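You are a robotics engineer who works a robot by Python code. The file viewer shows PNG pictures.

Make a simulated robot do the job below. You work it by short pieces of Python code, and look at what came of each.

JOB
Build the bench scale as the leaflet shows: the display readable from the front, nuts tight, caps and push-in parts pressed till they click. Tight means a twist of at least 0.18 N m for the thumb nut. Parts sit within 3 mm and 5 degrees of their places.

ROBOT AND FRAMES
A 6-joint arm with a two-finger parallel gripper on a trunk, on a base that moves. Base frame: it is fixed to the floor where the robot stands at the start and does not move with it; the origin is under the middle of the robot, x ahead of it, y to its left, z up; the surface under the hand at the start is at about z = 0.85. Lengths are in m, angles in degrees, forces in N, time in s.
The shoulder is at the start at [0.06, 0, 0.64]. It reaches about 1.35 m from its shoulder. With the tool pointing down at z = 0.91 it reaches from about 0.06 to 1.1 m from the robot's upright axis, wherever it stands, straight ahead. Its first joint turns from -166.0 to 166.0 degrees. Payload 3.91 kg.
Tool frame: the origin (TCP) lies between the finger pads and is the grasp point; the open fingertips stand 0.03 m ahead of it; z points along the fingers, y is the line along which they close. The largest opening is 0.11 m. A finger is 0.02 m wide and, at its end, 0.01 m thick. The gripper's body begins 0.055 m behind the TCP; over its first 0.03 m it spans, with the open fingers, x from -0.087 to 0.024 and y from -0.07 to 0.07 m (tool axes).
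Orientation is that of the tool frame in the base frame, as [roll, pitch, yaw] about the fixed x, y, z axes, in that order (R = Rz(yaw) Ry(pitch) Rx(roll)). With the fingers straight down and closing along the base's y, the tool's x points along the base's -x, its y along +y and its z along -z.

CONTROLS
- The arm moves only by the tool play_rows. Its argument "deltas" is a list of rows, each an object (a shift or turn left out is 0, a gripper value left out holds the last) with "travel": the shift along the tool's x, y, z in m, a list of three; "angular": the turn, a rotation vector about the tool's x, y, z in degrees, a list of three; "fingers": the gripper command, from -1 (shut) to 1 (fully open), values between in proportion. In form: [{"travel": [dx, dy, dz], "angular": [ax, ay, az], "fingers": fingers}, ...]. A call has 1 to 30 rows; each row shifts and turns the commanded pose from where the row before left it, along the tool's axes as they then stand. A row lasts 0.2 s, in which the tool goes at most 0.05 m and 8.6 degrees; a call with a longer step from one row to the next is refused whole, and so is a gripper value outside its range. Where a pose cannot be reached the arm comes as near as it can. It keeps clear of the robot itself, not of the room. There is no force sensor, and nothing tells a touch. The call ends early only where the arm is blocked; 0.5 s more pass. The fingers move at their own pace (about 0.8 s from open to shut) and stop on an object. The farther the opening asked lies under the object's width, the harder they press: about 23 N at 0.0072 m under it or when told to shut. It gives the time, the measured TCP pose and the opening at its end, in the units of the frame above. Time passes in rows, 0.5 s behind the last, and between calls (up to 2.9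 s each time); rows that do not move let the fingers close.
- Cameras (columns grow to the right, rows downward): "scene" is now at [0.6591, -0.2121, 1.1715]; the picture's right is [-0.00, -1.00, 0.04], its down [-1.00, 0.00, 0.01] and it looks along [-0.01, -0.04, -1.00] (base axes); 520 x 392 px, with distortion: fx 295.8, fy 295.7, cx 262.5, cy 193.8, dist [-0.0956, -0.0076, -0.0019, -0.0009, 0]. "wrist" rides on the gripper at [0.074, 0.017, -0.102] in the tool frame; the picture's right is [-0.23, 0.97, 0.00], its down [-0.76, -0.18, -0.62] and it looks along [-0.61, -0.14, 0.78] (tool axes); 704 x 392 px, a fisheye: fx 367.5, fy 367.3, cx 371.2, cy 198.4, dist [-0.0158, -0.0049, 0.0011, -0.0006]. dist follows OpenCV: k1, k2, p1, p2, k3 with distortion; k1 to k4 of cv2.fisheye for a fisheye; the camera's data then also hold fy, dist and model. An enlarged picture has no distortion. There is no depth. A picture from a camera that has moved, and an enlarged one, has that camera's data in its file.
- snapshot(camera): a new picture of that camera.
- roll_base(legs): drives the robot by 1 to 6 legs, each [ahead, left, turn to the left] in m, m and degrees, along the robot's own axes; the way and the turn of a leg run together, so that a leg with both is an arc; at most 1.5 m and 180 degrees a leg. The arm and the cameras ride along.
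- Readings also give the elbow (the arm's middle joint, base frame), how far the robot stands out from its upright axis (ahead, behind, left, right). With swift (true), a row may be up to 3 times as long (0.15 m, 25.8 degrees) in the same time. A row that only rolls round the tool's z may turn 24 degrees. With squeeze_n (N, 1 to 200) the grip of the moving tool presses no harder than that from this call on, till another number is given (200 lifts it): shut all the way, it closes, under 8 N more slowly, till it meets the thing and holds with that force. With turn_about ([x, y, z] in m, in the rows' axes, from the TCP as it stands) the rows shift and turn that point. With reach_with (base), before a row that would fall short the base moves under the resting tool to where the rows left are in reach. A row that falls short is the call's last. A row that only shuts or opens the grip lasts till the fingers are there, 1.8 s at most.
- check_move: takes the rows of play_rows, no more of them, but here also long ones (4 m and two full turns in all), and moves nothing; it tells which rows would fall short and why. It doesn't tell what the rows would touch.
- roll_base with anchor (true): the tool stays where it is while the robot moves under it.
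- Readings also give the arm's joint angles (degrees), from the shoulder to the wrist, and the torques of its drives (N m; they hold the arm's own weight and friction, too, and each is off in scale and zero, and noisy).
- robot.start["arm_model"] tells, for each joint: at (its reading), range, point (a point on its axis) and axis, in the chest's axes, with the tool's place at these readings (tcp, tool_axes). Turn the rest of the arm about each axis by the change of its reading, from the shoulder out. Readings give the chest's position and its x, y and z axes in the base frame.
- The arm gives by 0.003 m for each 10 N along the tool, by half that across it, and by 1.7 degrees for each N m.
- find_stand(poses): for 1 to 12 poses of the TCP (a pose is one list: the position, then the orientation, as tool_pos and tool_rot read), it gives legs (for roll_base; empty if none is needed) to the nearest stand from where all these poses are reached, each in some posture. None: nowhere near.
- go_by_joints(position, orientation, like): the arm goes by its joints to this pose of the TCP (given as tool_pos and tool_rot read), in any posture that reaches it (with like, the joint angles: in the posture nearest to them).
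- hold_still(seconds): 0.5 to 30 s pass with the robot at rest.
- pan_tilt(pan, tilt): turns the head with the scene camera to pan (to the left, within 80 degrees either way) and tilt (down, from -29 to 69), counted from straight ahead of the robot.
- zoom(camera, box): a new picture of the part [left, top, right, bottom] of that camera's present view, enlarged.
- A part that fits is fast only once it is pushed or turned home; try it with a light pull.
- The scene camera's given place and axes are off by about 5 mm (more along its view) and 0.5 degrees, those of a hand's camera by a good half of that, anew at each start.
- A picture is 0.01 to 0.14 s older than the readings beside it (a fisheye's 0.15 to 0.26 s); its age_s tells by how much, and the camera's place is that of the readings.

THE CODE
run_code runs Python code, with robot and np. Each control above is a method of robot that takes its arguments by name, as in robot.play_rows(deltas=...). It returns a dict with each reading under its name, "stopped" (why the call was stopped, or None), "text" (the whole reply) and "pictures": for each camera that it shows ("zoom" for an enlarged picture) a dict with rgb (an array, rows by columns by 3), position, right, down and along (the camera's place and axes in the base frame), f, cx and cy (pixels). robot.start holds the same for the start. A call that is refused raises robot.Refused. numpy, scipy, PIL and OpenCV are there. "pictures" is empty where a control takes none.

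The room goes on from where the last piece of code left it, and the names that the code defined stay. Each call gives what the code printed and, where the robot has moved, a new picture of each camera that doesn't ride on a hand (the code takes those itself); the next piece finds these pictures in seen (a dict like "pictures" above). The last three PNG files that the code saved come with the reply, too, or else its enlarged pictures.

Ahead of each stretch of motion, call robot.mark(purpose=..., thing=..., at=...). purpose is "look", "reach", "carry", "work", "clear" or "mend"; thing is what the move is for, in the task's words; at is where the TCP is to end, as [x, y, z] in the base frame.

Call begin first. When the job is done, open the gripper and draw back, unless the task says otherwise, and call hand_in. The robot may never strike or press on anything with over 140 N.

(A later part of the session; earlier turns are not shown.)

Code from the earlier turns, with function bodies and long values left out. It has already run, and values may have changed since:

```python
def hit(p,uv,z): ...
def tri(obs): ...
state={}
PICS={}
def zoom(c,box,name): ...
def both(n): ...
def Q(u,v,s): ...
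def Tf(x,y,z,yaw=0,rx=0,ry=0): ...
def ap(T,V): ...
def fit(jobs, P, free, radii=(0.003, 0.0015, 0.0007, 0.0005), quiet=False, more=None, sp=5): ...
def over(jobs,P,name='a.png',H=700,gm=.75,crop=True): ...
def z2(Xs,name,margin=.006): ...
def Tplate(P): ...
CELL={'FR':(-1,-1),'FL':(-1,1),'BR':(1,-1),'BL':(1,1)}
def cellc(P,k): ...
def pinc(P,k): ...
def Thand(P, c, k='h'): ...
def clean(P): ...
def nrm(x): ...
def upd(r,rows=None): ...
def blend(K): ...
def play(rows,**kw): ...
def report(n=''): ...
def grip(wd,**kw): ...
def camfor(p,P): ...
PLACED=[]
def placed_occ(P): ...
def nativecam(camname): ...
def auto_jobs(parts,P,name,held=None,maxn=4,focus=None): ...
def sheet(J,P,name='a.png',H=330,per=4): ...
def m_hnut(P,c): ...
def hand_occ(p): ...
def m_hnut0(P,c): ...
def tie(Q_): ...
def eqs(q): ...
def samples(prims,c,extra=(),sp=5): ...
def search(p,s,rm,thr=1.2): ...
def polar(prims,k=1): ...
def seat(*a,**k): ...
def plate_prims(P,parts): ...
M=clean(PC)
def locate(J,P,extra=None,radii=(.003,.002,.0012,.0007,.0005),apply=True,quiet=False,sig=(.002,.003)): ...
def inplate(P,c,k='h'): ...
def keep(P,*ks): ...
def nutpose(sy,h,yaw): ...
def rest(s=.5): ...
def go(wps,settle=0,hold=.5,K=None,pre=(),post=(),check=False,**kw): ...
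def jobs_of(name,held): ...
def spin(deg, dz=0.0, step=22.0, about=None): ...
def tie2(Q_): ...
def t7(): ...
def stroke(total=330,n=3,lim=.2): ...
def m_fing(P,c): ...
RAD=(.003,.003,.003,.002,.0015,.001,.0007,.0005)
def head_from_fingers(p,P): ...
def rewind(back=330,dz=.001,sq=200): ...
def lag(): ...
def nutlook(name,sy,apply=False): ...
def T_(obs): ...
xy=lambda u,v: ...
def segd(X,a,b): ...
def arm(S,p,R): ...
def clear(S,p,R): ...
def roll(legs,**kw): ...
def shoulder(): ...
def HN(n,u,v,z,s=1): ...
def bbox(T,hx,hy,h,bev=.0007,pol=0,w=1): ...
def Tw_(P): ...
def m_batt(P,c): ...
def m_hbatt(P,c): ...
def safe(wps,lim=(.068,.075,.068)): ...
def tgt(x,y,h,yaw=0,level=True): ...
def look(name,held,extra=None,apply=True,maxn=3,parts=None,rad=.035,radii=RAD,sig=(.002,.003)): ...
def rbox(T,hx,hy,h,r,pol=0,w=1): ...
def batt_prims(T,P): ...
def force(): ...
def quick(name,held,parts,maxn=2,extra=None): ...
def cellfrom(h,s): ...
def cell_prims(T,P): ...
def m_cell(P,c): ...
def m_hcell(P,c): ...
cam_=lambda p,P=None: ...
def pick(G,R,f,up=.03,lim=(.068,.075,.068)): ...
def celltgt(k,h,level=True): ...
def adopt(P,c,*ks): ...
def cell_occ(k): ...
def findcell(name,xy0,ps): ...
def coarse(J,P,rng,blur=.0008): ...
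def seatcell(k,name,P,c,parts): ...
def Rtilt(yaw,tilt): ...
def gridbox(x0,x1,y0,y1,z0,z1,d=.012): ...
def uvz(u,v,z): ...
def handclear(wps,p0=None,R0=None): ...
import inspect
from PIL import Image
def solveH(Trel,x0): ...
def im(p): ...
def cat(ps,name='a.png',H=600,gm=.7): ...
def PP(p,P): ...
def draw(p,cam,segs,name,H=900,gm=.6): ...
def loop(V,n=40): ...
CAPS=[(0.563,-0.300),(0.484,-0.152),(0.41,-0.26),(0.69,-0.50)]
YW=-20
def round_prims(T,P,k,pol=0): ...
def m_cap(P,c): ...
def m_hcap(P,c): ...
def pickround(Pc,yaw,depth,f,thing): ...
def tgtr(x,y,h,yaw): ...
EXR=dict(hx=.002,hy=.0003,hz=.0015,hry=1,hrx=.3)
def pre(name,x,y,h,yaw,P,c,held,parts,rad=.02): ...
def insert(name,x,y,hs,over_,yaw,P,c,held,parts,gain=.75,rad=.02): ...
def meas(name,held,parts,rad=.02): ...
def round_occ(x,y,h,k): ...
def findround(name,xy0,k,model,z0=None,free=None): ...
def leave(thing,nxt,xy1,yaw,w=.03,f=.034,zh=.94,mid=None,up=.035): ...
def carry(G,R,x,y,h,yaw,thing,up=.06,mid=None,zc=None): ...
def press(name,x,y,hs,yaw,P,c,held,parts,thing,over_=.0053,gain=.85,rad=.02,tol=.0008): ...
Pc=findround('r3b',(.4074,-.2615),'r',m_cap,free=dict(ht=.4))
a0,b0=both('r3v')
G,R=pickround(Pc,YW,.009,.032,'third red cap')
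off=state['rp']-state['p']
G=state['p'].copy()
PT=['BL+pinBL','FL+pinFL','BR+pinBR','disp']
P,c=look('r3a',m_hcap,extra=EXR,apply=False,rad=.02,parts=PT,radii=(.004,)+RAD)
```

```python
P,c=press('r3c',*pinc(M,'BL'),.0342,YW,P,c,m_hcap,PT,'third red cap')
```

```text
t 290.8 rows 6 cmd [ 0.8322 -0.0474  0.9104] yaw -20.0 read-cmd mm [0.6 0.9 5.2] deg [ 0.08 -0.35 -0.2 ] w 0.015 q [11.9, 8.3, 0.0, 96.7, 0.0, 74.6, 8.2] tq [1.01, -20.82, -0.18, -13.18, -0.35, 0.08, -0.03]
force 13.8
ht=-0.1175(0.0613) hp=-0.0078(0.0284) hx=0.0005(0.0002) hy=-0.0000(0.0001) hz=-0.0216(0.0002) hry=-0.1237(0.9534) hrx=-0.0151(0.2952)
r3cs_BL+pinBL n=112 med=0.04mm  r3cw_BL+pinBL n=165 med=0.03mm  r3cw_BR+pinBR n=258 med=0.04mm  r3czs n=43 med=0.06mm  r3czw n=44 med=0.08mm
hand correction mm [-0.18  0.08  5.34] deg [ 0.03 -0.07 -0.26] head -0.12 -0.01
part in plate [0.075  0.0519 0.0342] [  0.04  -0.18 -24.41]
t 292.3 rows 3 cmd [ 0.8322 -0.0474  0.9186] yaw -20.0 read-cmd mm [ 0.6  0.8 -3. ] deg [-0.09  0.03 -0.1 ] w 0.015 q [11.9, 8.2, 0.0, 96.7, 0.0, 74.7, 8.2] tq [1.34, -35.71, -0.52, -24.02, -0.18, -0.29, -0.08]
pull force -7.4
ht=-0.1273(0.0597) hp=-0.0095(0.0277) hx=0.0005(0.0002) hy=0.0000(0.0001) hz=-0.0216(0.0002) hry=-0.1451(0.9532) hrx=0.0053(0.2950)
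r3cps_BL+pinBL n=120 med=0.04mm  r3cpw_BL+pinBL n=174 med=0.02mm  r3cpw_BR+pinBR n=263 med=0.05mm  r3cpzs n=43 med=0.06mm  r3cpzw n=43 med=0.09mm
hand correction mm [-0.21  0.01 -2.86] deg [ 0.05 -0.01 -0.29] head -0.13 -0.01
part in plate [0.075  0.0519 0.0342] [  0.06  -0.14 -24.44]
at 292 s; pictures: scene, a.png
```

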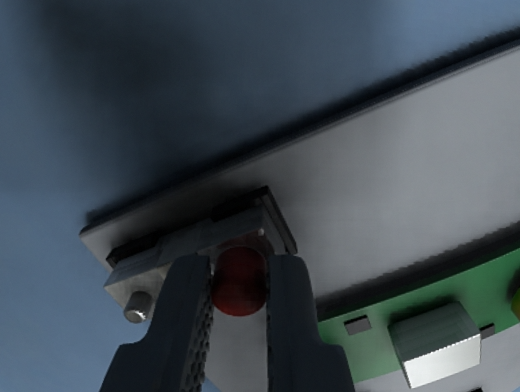

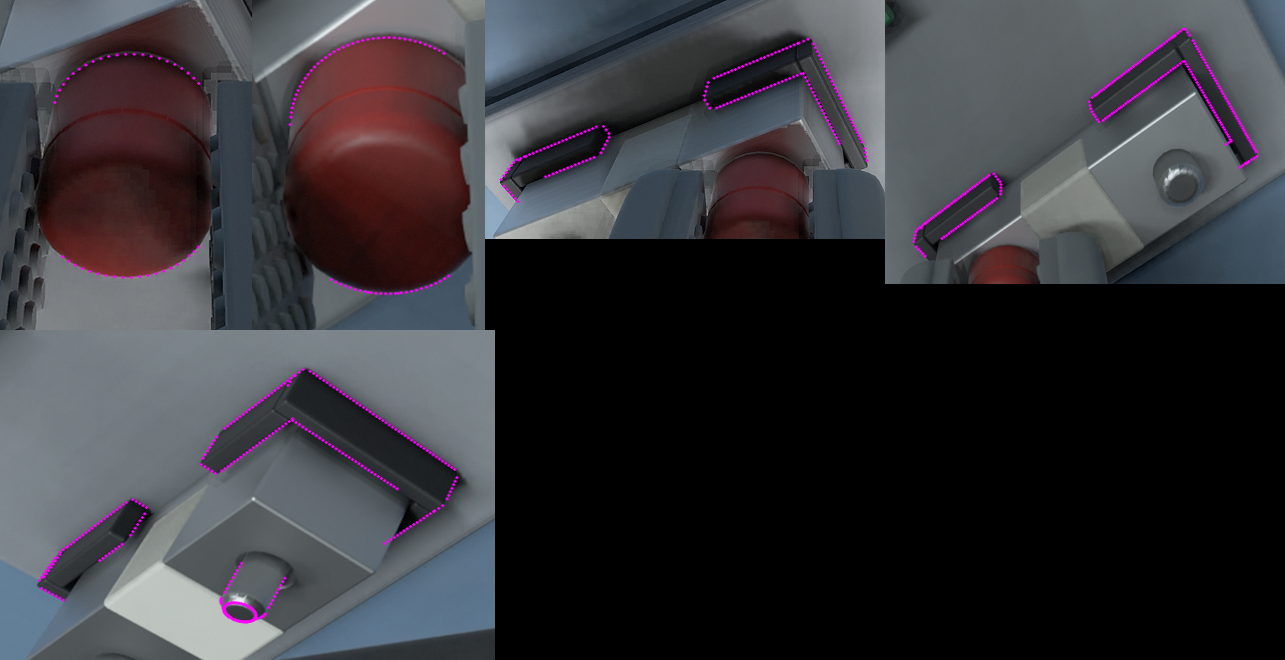

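```python
PLACED.append(round_occ(*pinc(M,'BL'),.0343,'r'))
leave('third red cap','fourth red cap',CAPS[3],YW)
Pc=findround('r4',CAPS[3],'r',m_cap,free=dict(ht=.15))
a0,b0=both('r4v')
Image.fromarray(a0['rgb']).resize((1408,784),Image.BICUBIC).save('w.png')
```

```text
13 {'fing/table': 59, 'fing/platter': 33}
clearance mm [112. 334. 148.]
t 292.8 grip cmd [ 0.8322 -0.0474  0.9186] yaw -20.0 read-cmd mm [-0.4  0.1  0.4] deg [-0.03 -0.09 -0.3 ] w 0.0299 q [11.9, 8.2, 0.0, 96.4, 0.0, 75.1, 8.2] tq [0.7, -30.19, -0.09, -20.13, -0.06, -0.08, -0.1]
t 296.5 rows 13 cmd [ 0.69 -0.5   0.94] yaw -20.0 read-cmd mm [-0.5 -0.8  0.3] deg [ 0.09 -0.03 -0.2 ] w 0.034 q [48.8, 19.0, 0.0, 79.6, 0.1, 81.1, -28.8] tq [0.21, -40.72, -0.15, -19.76, -0.03, -0.12, -0.03]
x=0.6907(0.0002) y=-0.5037(0.0001) z=0.8639(0.0005) ht=-0.0353(0.1036) hp=-0.0013(0.0320)
r4zs n=76 med=0.03mm  r4zw n=88 med=0.04mm
at 296 s; pictures: scene, a.png, w.png
```

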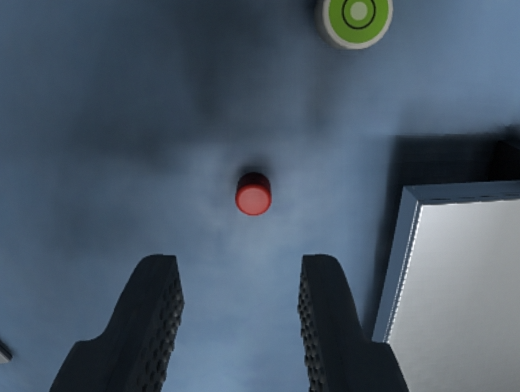

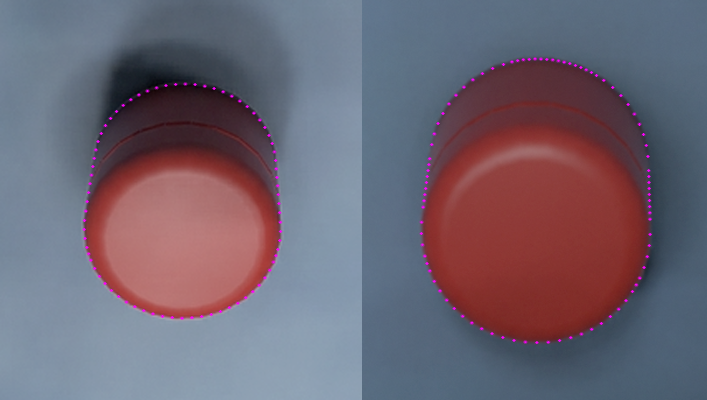

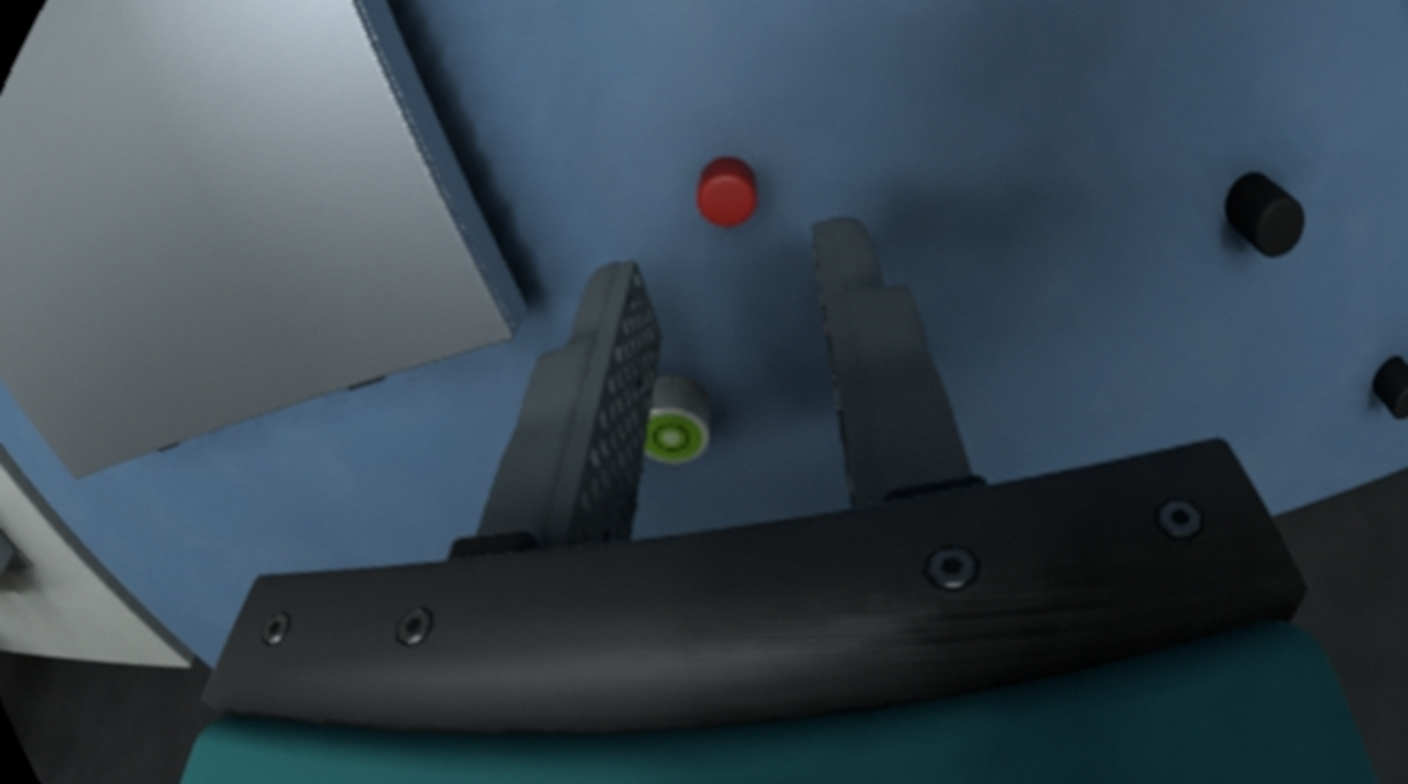

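```python
z1=zoom('scene',[360,110,520,270],'pl_a');z2_=zoom('wrist',[150,80,310,240],'pl_b');z3=zoom('wrist',[0,0,300,260],'pl_c')
print('K2',hit(cam_(a0),Q(1280,232,2),.870),'K3',hit(cam_(a0),Q(1400,402,2),.870),'level',hit(cam_(a0),Q(671,436,2),.868),hit(cam_(b0),np.array([358,11.]),.868))
G,R=pickround(Pc,YW,.009,.032,'fourth red cap');rest(.5)
a1,b1=both('r4w')
z4=zoom('scene',[340,60,520,260],'pl_d')
cat([z1,z2_,z4],'a.png',H=480,gm=.55);cat([a1],'b.png',H=700)
```

```text
K2 [ 0.7773 -0.3587  0.87  ] K3 [ 0.8966 -0.2984  0.87  ] level [ 0.7454 -0.5615  0.868 ] [ 0.7464 -0.5615  0.868 ]
clearance mm [ 95. 324. 145.]
t 297.6 rows 3 cmd [ 0.6907 -0.5037  0.8849] yaw -20.0 read-cmd mm [-0.8  0.8 -0.1] deg [ 0.13  0.06 -0.2 ] w 0.0324 q [48.9, 19.9, 0.0, 84.2, 0.1, 75.8, -28.9] tq [1.26, -41.19, -0.14, -20.03, -0.03, -0.09, -0.07]
t 298.2 grip cmd [ 0.6907 -0.5037  0.8849] yaw -20.0 read-cmd mm [-1.  -1.5 -1.3] deg [ 0.13  0.06 -0.2 ] w 0.0153 q [49.0, 20.0, 0.0, 84.1, 0.1, 75.9, -28.9] tq [0.65, -40.85, -0.16, -20.72, -0.03, 0.02, -0.1]
at 299 s; pictures: scene, a.png, b.png
```

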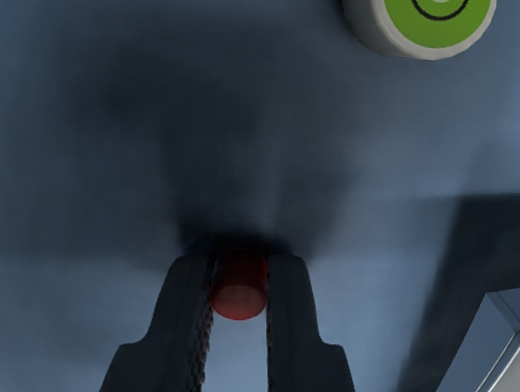

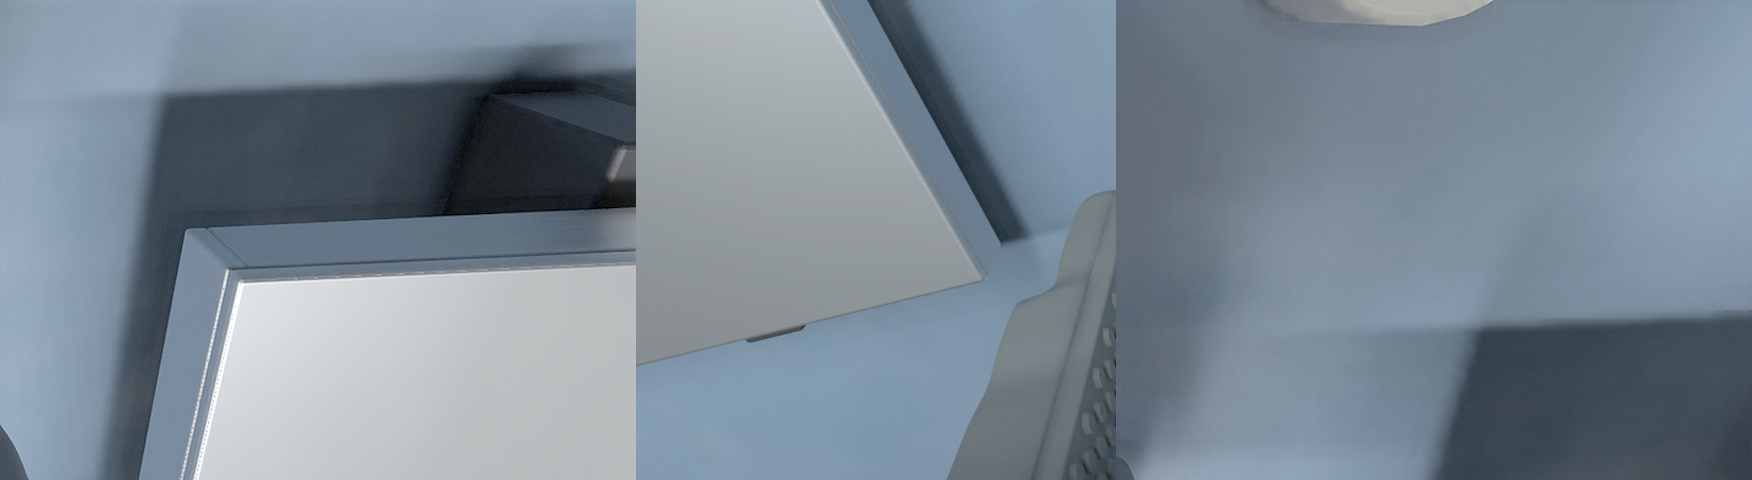

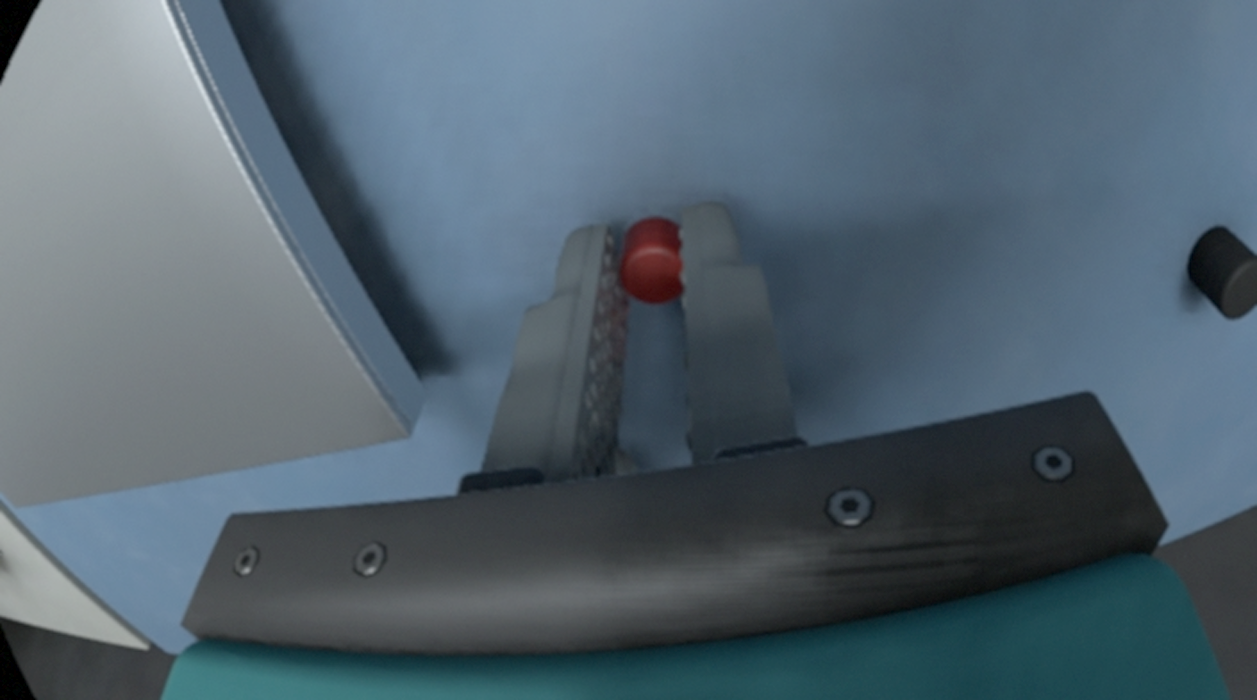

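```python
z5=zoom('scene',[420,270,520,392],'pl_e');z6=zoom('wrist',[150,150,290,290],'pl_f');z7=zoom('wrist',[0,0,290,300],'pl_g')
carry(G,R,*pinc(M,'BR'),.047,YW,'fourth red cap',up=.07)
PT=['BR+pinBR','BL+pinBL','FR+pinFR','bat']
P,c=look('r4a',m_hcap,extra=EXR,apply=False,rad=.02,parts=PT,radii=(.004,)+RAD);print(pinc(M,'BR'))
```

```text
13 {'body/platter': 68, 'head/platter': 54, 'fing/table': 24, 'fing/platter': 23}
clearance mm [ 99. 327. 146.]
t 302.4 rows 13 cmd [ 0.8429 -0.1911  0.9279] yaw -20.0 read-cmd mm [ 0.2  0.1 -2.3] deg [ 0.13  0.06 -0.2 ] w 0.0153 q [22.9, 13.4, 0.0, 88.9, 0.1, 77.6, -2.9] tq [0.57, -35.04, -0.45, -20.32, -0.12, -0.1, -0.02]
ht=-0.1857(0.0426) hp=-0.0088(0.0201) hx=0.0008(0.0002) hy=0.0000(0.0002) hz=-0.0198(0.0002) hry=-0.2442(0.9530) hrx=-0.0031(0.2966)
r4as_BR+pinBR n=109 med=0.03mm  r4as_bat n=101 med=0.08mm  r4as_BL+pinBL n=115 med=0.04mm  r4aw_bat n=140 med=0.06mm  r4aw_BR+pinBR n=171 med=0.04mm  r4azs n=43 med=0.06mm  r4azw n=42 med=0.10mm
hand correction mm [ 0.28 -1.48 -1.84] deg [ 0.05 -0.06 -0.21] head -0.19 -0.01
part in plate [ 0.076  -0.0938  0.0457] [  0.09  -0.25 -24.41]
(0.075, -0.092)
at 302 s; pictures: scene, a.png
```

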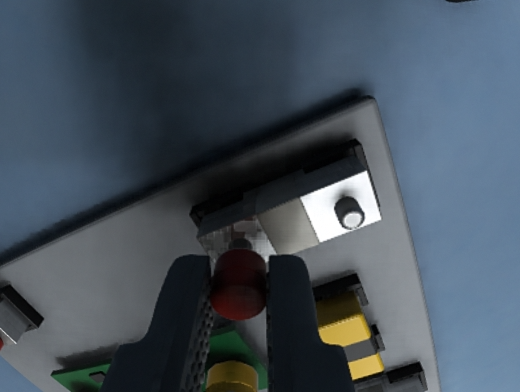

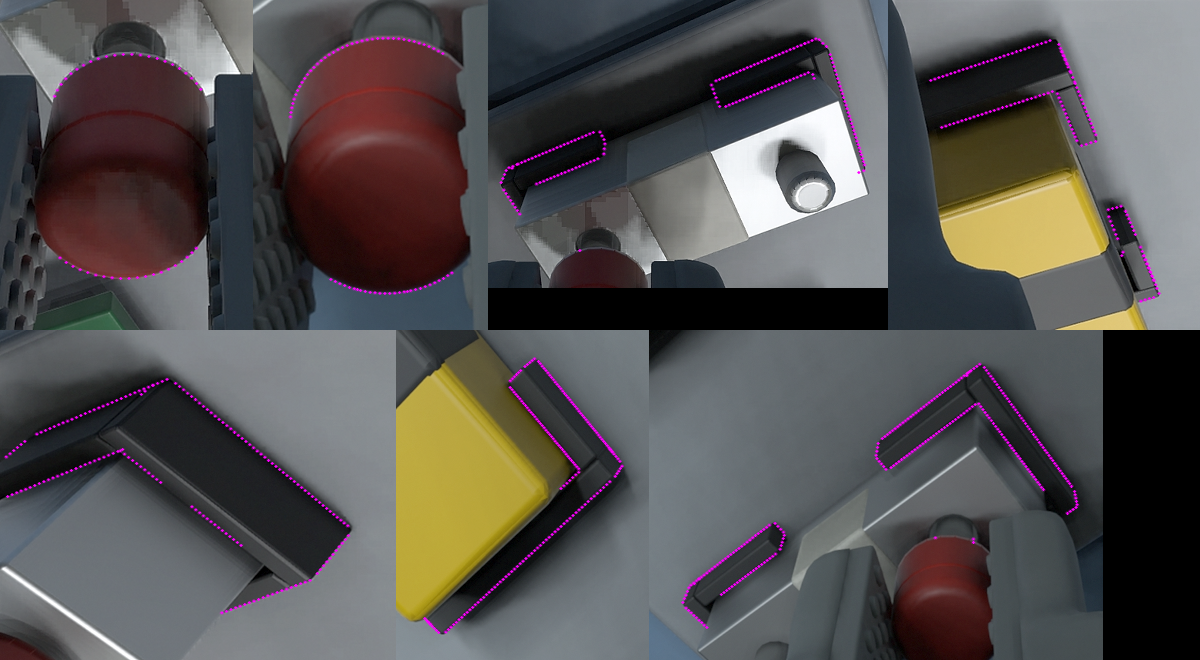

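```python
P,c=press('r4c',*pinc(M,'BR'),.0342,YW,P,c,m_hcap,PT,'fourth red cap',gain=.9)
```

```text
t 304.2 rows 5 cmd [ 0.8422 -0.191   0.9085] yaw -20.0 read-cmd mm [0.2 1.1 5.6] deg [-0.03 -0.09  0.3 ] w 0.0153 q [22.8, 13.3, 0.0, 90.3, 0.0, 76.0, -3.2] tq [-1.39, -29.56, -0.06, -13.77, 0.56, 1.05, -0.11]
force 9.1
ht=-0.2228(0.0579) hp=-0.0244(0.0238) hx=0.0008(0.0002) hy=0.0000(0.0001) hz=-0.0197(0.0002) hry=-0.1694(0.9576) hrx=-0.0059(0.2954)
r4cs_BR+pinBR n=102 med=0.08mm  r4cs_bat n=86 med=0.08mm  r4cw_bat n=143 med=0.07mm  r4cw_BR+pinBR n=150 med=0.03mm  r4czs n=43 med=0.08mm  r4czw n=42 med=0.10mm
hand correction mm [-0.21  0.1   4.99] deg [-0.04 -0.13  0.15] head -0.22 -0.02
part in plate [ 0.0749 -0.0921  0.034 ] [  0.01  -0.31 -23.99]
t 305.5 rows 3 cmd [ 0.8422 -0.191   0.9163] yaw -20.0 read-cmd mm [ 0.3  1.1 -2.2] deg [-0.  -0.   0.3] w 0.0153 q [22.8, 13.1, 0.0, 90.4, 0.1, 76.0, -3.3] tq [-0.54, -40.89, 0.1, -20.35, 0.39, 1.56, -0.01]
pull force -5.1
ht=-0.2173(0.0579) hp=-0.0115(0.0233) hx=0.0008(0.0002) hy=0.0000(0.0001) hz=-0.0197(0.0002) hry=-0.1711(0.9570) hrx=-0.0067(0.2953)
r4cps_BR+pinBR n=111 med=0.08mm  r4cps_bat n=92 med=0.11mm  r4cpw_bat n=145 med=0.06mm  r4cpw_BR+pinBR n=153 med=0.02mm  r4cpzs n=43 med=0.08mm  r4cpzw n=42 med=0.09mm
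hand correction mm [-0.07  0.18 -2.7 ] deg [-0.04  0.08  0.15] head -0.22 -0.01
part in plate [ 0.075  -0.092   0.0341] [ -0.07  -0.11 -24.  ]
at 305 s; pictures: scene, a.png
```

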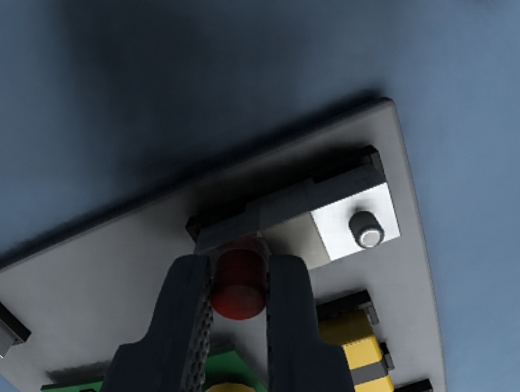

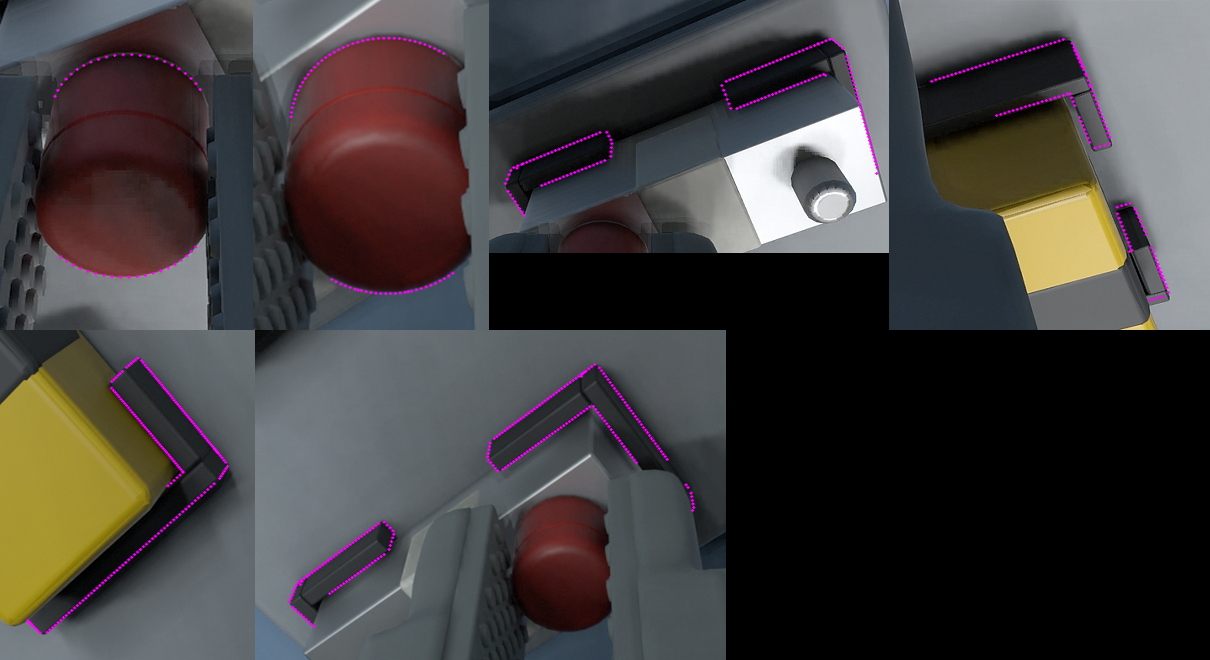

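```python
PLACED.append(round_occ(*pinc(M,'BR'),.0343,'r'))
BUF=[(0.8966,-0.2984),(0.7773,-0.3587),(0.4054,-0.1745),(0.675,0.275)]
YK=-50
leave('fourth red cap','first black buffer',BUF[0],YK,f=.038,zh=.945)
a,b=z2([[*BUF[0],.86]],'k1z',.024)
cat([a,b],gm=.5)
```

```text
7 {'fing/table': 57}
clearance mm [290. 356. 116.]
t 306.1 grip cmd [ 0.8422 -0.191   0.9163] yaw -20.0 read-cmd mm [-0.7  2.3  0.4] deg [ 0.09 -0.03  0.3 ] w 0.0301 q [22.8, 13.1, 0.0, 90.3, 0.1, 76.3, -3.3] tq [0.84, -35.52, -0.08, -20.41, 0.07, -0.13, -0.1]
t 308.7 rows 7 cmd [ 0.8966 -0.2984  0.945 ] yaw -50.0 read-cmd mm [-1.8  3.5  1.2] deg [-0.08 -0.06  0.3 ] w 0.0382 q [28.1, 22.3, 0.0, 74.1, 0.0, 83.3, 21.4] tq [0.85, -43.64, -0.42, -20.38, -0.05, -0.15, -0.11]
at 309 s; pictures: scene, a.png
```

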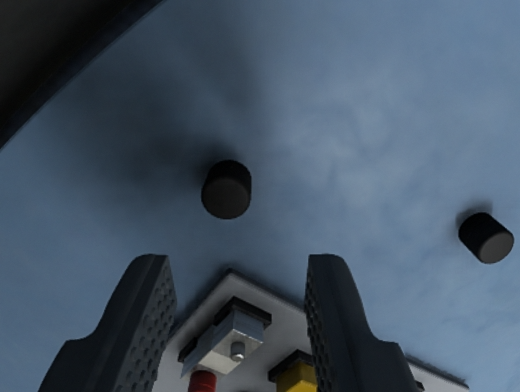

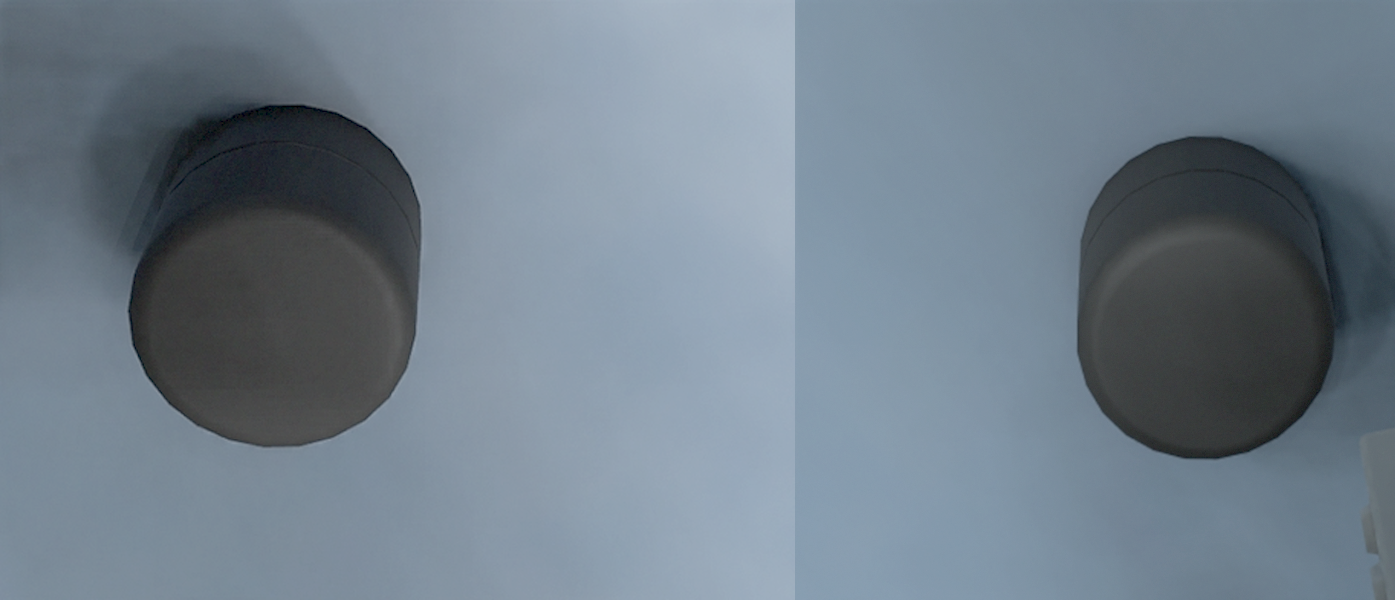

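```python
def m_buf(P,c): return round_prims(Tw_(P),P,'k_',1)
def m_hbuf(P,c): return round_prims(Thand(P,c),P,'k_',1)
M.update(k_R=.011,k_H=.02,k_F=.002)
Jc=[(a,m_buf),(b,m_buf)]
s_=600/a['rgb'].shape[0]
X_,e_=tri([(cam_(a),Q(270,326,s_)),(cam_(b),Q(1207-795,342,600/b['rgb'].shape[0]))]);print(X_,e_)
Pc=dict(M,x=X_[0],y=X_[1],z=X_[2],yaw=0)
Pc=clean(fit(Jc,Pc,dict(x=.003,y=.003,z=.003,k_R=.002,k_H=.005,k_F=.0005,ht=.1,hp=.1),radii=(.003,.002,.0015,.001,.0007,.0005)))
over(Jc,Pc,H=500)
```

```text
[ 0.9044 -0.2932  0.8681] [array([0.9, 0.1]), array([ 1.5, -0. ])]
x=0.9042(0.0001) y=-0.2933(0.0002) z=0.8691(0.0006) k_R=0.0109(0.0001) k_H=0.0201(0.0006) k_F=0.0020(0.0005) ht=-0.2295(0.0968) hp=0.0219(0.0292)
k1zs n=82 med=0.04mm  k1zw n=194 med=0.03mm
at 309 s; pictures: a.png
```

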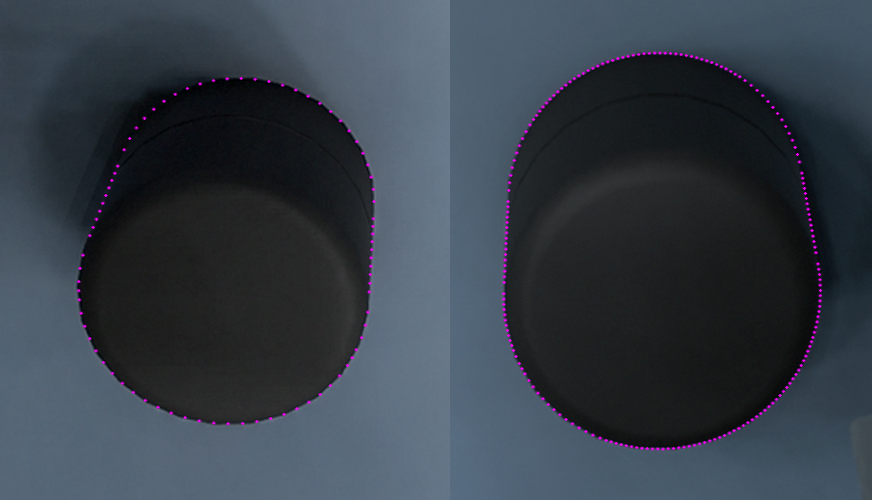

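```python
M.update(k_R=.0109,k_H=.020,k_F=.002,ht=-.15,ox=0.,oy=0.,oyaw=0.)
def studc(k):
    x,y=cellc(M,k);return x,y+.02*CELL[k][1]
print({k:(studc(k),pinc(M,k)) for k in CELL})
CAPOCC={k:round_occ(*pinc(M,k),.0343,'r') for k in CELL}
def Tcell(P,k):
    x,y=cellc(P,k);return Tplate(P)@Tf(x+P['ox'],y+P['oy'],.02,-90*CELL[k][1]+P['oyaw'])
def findstud(k,P,held,name):
    a,b=z2(ap(Tplate(M),np.array([[*cellc(M,k),.02]])),name,.038)
    mod=lambda P,c:[q for i,q in enumerate(cell_prims(Tcell(P,k),P)) if i!=5]
    occ=lambda P,c:CAPOCC[k](P)+held(P,c)
    J=[(a,mod,occ),(b,mod,occ)]
    Q_=fit(J,dict(P,ox=0.,oy=0.,oyaw=0.),dict(ox=.001,oy=.001,oyaw=.7),radii=(.0015,.001,.0007,.0005))
    sheet(J,Q_,'b.png',H=400)
    s=ap(np.linalg.inv(Tplate(Q_))@Tcell(Q_,k),np.array([[-.02,0,0]]))[0];print('stud',s.round(4));return s[:2]
G,R=pickround(Pc,YK,.012,.038,'first black buffer')
off=state['rp']-state['p'];state['p']=state['p']+off*[.5,.5,0];G=state['p'].copy()
carry(G,R,*studc('BR'),.054,YK,'first black buffer',up=.07)
PT=['BR+pinBR','bat','BL+pinBL','FR+pinFR']
P,c=look('k1a',m_hbuf,extra=EXR,apply=False,rad=.024,parts=PT,radii=(.004,)+RAD)
S_=findstud('BR',P,m_hbuf,'k1s')
```

```text
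{'FR': ((-0.075, -0.13), (-0.075, -0.092)), 'FL': ((-0.075, 0.09), (-0.075, 0.05199999999999999)), 'BR': ((0.075, -0.13), (0.075, -0.092)), 'BL': ((0.075, 0.09), (0.075, 0.05199999999999999))}
clearance mm [289. 353. 111.]
t 309.9 rows 4 cmd [ 0.9042 -0.2933  0.8871] yaw -50.0 read-cmd mm [2.7 2.5 1.1] deg [-0.   0.   0.3] w 0.0382 q [27.5, 23.5, 0.0, 78.4, 0.0, 77.8, 22.0] tq [-0.26, -44.14, -0.45, -20.35, -0.04, -0.13, 0.01]
t 310.7 grip cmd [ 0.9042 -0.2933  0.8871] yaw -50.0 read-cmd mm [3.  2.4 1.3] deg [0.08 0.06 0.3 ] w 0.0202 q [27.6, 23.5, 0.0, 78.3, 0.1, 77.9, 22.0] tq [1.0, -44.2, -0.26, -20.85, -0.12, -0.14, -0.04]
7 {'fing/table': 27}
clearance mm [292. 354. 112.]
t 313.2 rows 7 cmd [ 0.8456 -0.229   0.9319] yaw -50.0 read-cmd mm [-1.4 -0.8 -0.1] deg [-0.   0.   0.3] w 0.0202 q [25.6, 14.9, 0.0, 86.2, 0.1, 78.6, 24.0] tq [0.7, -36.69, -0.05, -20.54, -0.06, -0.1, -0.06]
ht=-0.0526(0.0321) hp=0.0861(0.0184) hx=-0.0005(0.0002) hy=-0.0001(0.0001) hz=-0.0175(0.0001) hry=0.1846(0.7842) hrx=-0.0351(0.2877)
k1as_BR+pinBR n=135 med=0.06mm  k1as_bat n=78 med=0.04mm  k1as_FR+pinFR n=76 med=0.06mm  k1aw_FR+pinFR n=78 med=0.18mm  k1aw_BR+pinBR n=231 med=0.13mm  k1aw_bat n=169 med=0.34mm  k1azs n=45 med=0.13mm  k1azw n=74 med=0.04mm
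hand correction mm [-1.1  -1.06 -0.88] deg [0.02 0.03 0.17] head -0.05 0.09
part in plate [ 0.073  -0.1309  0.0536] [ -0.05   0.22 -53.88]
ox=0.0004(0.0001) oy=-0.0001(0.0001) oyaw=0.5570(0.1722)
k1ss n=76 med=0.17mm  k1sw n=160 med=0.08mm
stud [ 0.0756 -0.1301  0.02  ]
at 313 s; pictures: scene, a.png, b.png
```

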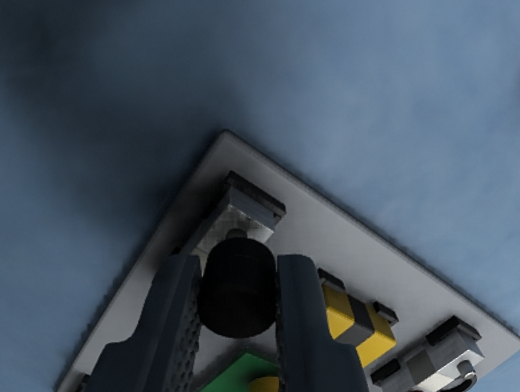

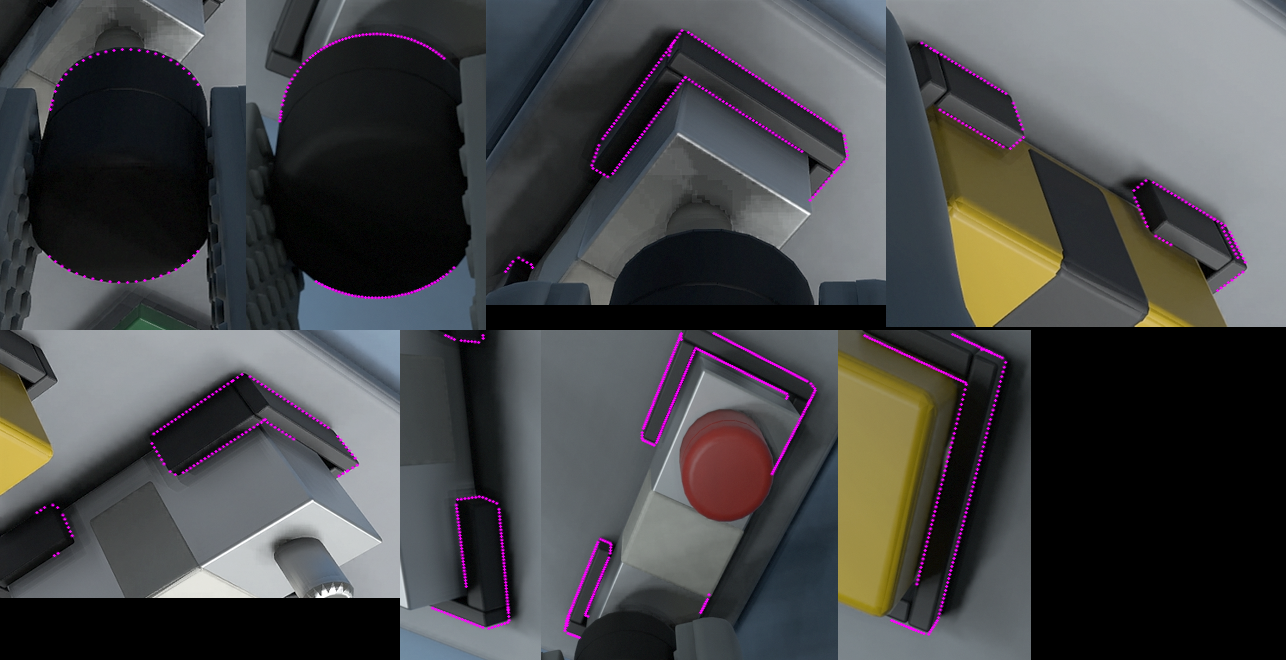

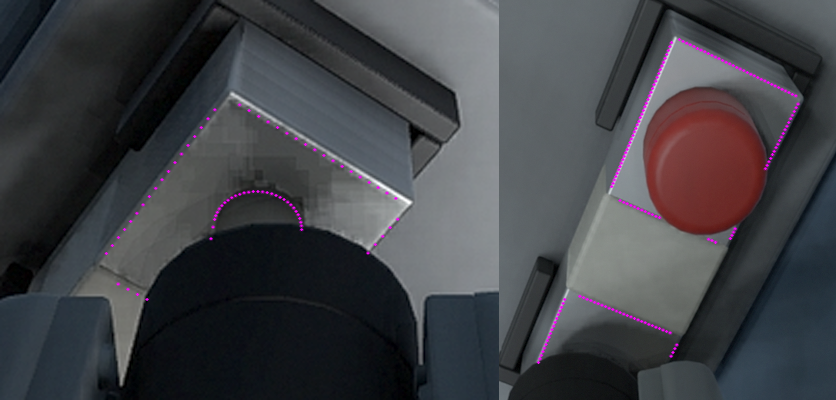

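```python
P,c=press('k1c',.0753,-.1300,.0402,YK,P,c,m_hbuf,PT,'first black buffer',gain=.92,rad=.024)
```

```text
t 315.2 rows 6 cmd [ 0.8461 -0.2293  0.9123] yaw -50.0 read-cmd mm [-1.5  1.1  4.9] deg [ 0.13 -0.15 -0.3 ] w 0.0203 q [25.5, 15.1, 0.0, 87.5, 0.2, 77.1, 24.6] tq [0.45, -30.86, 0.13, -15.68, -0.3, 0.3, -0.2]
force 8.2
ht=-0.1363(0.0399) hp=0.0497(0.0220) hx=-0.0006(0.0002) hy=0.0000(0.0001) hz=-0.0172(0.0001) hry=0.3581(0.7761) hrx=0.0294(0.2879)
k1cs_BR+pinBR n=160 med=0.03mm  k1cs_bat n=80 med=0.10mm  k1cw_FR+pinFR n=95 med=0.09mm  k1cw_BR+pinBR n=231 med=0.04mm  k1czs n=45 med=0.14mm  k1czw n=74 med=0.04mm
hand correction mm [-0.84  0.29  4.71] deg [ 0.06 -0.22 -0.31] head -0.14 0.05
part in plate [ 0.0744 -0.1296  0.0399] [  0.24   0.26 -54.46]
t 316.5 rows 3 cmd [ 0.8461 -0.2293  0.9198] yaw -50.0 read-cmd mm [0.9 1.4 1.7] deg [ 0.08  0.06 -0.2 ] w 0.0203 q [25.4, 15.1, 0.0, 87.1, 0.1, 77.6, 24.6] tq [0.04, -36.96, -0.08, -21.07, 0.0, -0.05, -0.08]
pull force -0.6
ht=-0.2123(0.0409) hp=0.0542(0.0253) hx=-0.0008(0.0002) hy=0.0001(0.0001) hz=-0.0170(0.0001) hry=-0.1863(0.7705) hrx=0.0230(0.2876)
k1cps_BR+pinBR n=165 med=0.17mm  k1cps_bat n=87 med=0.04mm  k1cpw_FR+pinFR n=93 med=0.10mm  k1cpw_BR+pinBR n=237 med=0.08mm  k1cpzs n=45 med=0.10mm  k1cpzw n=74 med=0.03mm
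hand correction mm [-0.49  0.58  0.24] deg [-0.01  0.01 -0.24] head -0.21 0.05
part in plate [ 0.0746 -0.1291  0.0431] [  0.01  -0.19 -54.38]
Traceback (most recent call last):
  File "code133", line 2, in <module>
    P,c=press('k1c',.0753,-.1300,.0402,YK,P,c,m_hbuf,PT,'first black buffer',gain=.92,rad=.024)
        ~~~~~^^^^^^^^^^^^^^^^^^^^^^^^^^^^^^^^^^^^^^^^^^^^^^^^^^^^^^^^^^^^^^^^^^^^^^^^^^^^^^^^^^
  File "code122", line 14, in press
    assert abs(e2[2]-e[2])<.0004,'came off'
           ^^^^^^^^^^^^^^^^^^^^^
AssertionError: came off
at 316 s; pictures: scene, a.png
```

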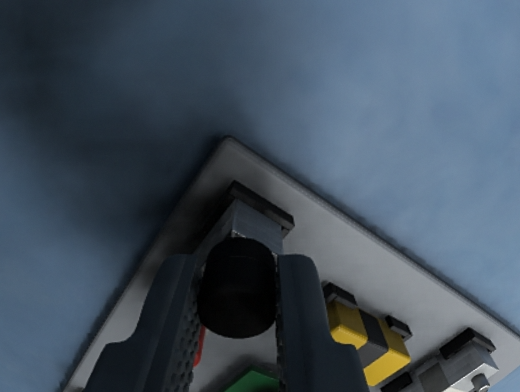

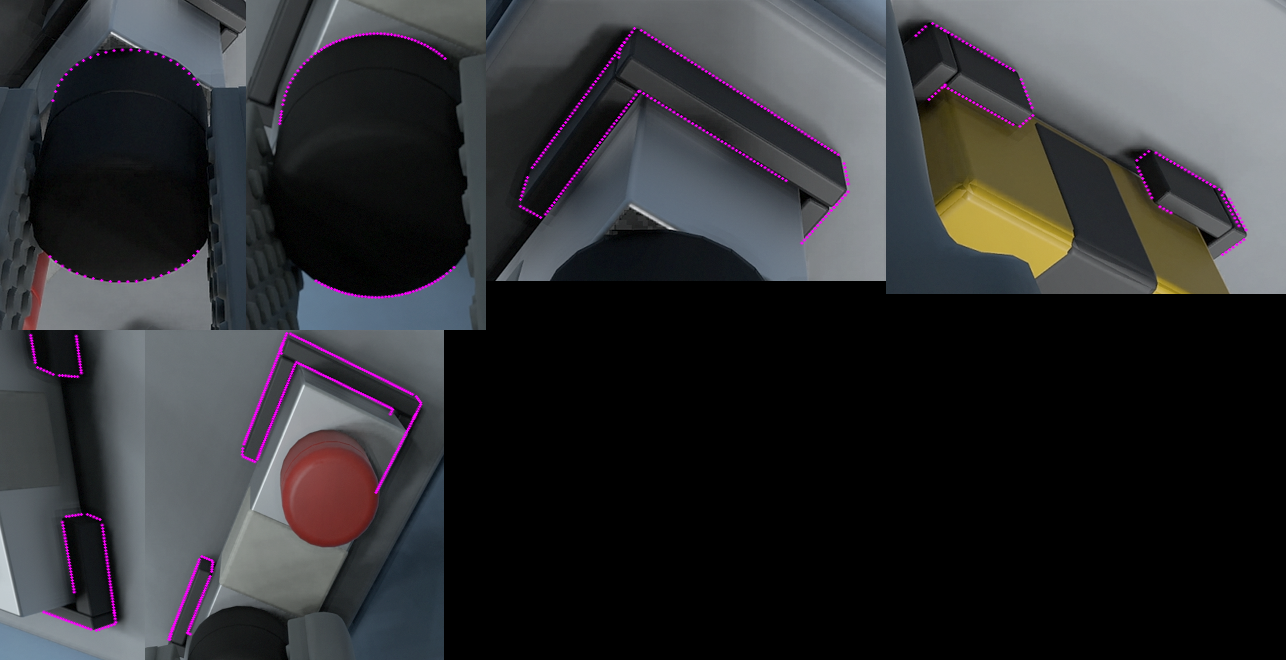

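```python
print([k for k in PICS if not any(s in k for s in ('_FR','_FL','_BR','_BL','_ring','_disp','_bat'))][:140])
import os,glob;print(sorted(glob.glob('*.png')))
```

```text
['S0', 'S1', 'S2', 'S3', 'S4', 'W0', 'w0a', 'w0b', 'w0c', 'w0_0', 'w0_1', 'w0_2', 'w0_3', 'w0_4', 'w0_5', 'w0_6', 's4_0', 's4_1', 's4_2', 's4_3', 'W1', 'S5', 'L_225_5', 'L_225_60', 'L_225_115', 'L_225_170', 'L_225_225', 'L_280_5', 'L_280_60', 'L_280_115', 'L_280_170', 'L_280_225', 'L_335_5', 'L_335_60', 'L_335_115', 'L_335_170', 'L_335_225', 'L_390_5', 'L_390_60', 'L_390_115', 'L_390_170', 'L_390_225', 'L_445_5', 'L_445_60', 'L_445_115', 'L_445_170', 'L_445_225', 'w1_0', 'w1_1', 'w1_2', 'b0w', 'b0s', 'b0s_fl', 'b0s_fr', 'b0w_fl', 'b0w_fr', 'b0s_z', 'b0w_z', 'b1w', 'b1s', 'b1zs', 'b1zw', 'c0w', 'c0s', 'c0s_sl', 'c0s_sr', 'c0s_bl', 'c0s_br', 'c0w_fr', 'c0w_st', 'c0s_b', 'c0w_b', 'c0w_br', 'c0w_bl', 'c0w_blk', 'c0w_cellB', 'c0w_blkF', 'c0w_cellL', 'c1w', 'c1s', 'c1s_a', 'c1s_b', 'c1s_c', 'c1s_d', 'c1w_a', 'c1w_b', 'c2w', 'c2s', 'c2s_b', 'c2w_b', 'n0w', 'n0s', 'n0zs', 'n0zw', 'n0ys', 'n0yw', 'n1w', 'n1s', 'n1zs', 'n1zw', 'n2w', 'n2s', 'm0w', 'm0s', 'm0zs', 'm0zw', 'm1zs', 'm1zw', 'm1s', 'm1w', 'm2zs', 'm2zw', 'm3zs', 'm3zw', 'm4zs', 'm4zw', 'm5zs', 'm5zw', 'm6zs', 'm6zw', 'm7zs', 'm7zw', 'm8zs', 'm8zw', 'm9zs', 'm9zw', 'm10zs', 'm10zw', 'm11zs', 'm11zw', 'm12zs', 'm12zw', 'm12nw', 'm12ns', 'm12f', 'm13zs', 'm13zw', 'n3zs', 'n3zw', 'r0zs']
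['a.png', 'b.png', 'c.png', 'leaf_full.png', 's.png', 'w.png', 'z.png']
at 316 s; pictures: none, as the robot has not moved
```

```python
x=Image.open('leaf_full.png');print(x.size);x.save('a.png')
```

```text
(3200, 2300)
at 316 s; pictures: none, as the robot has not moved
```

View leaf_full.png

```text
The path leaf_full.png is not an absolute path, it should start with `/`. Maybe you meant /leaf_full.png?
```

```python
x=Image.open('leaf_full.png').convert('RGB');x.resize((1600,1150),Image.LANCZOS).save('lf1.png');print(os.getcwd())
```

```text
/workdir/runs/start0
at 316 s; pictures: lf1.png
```

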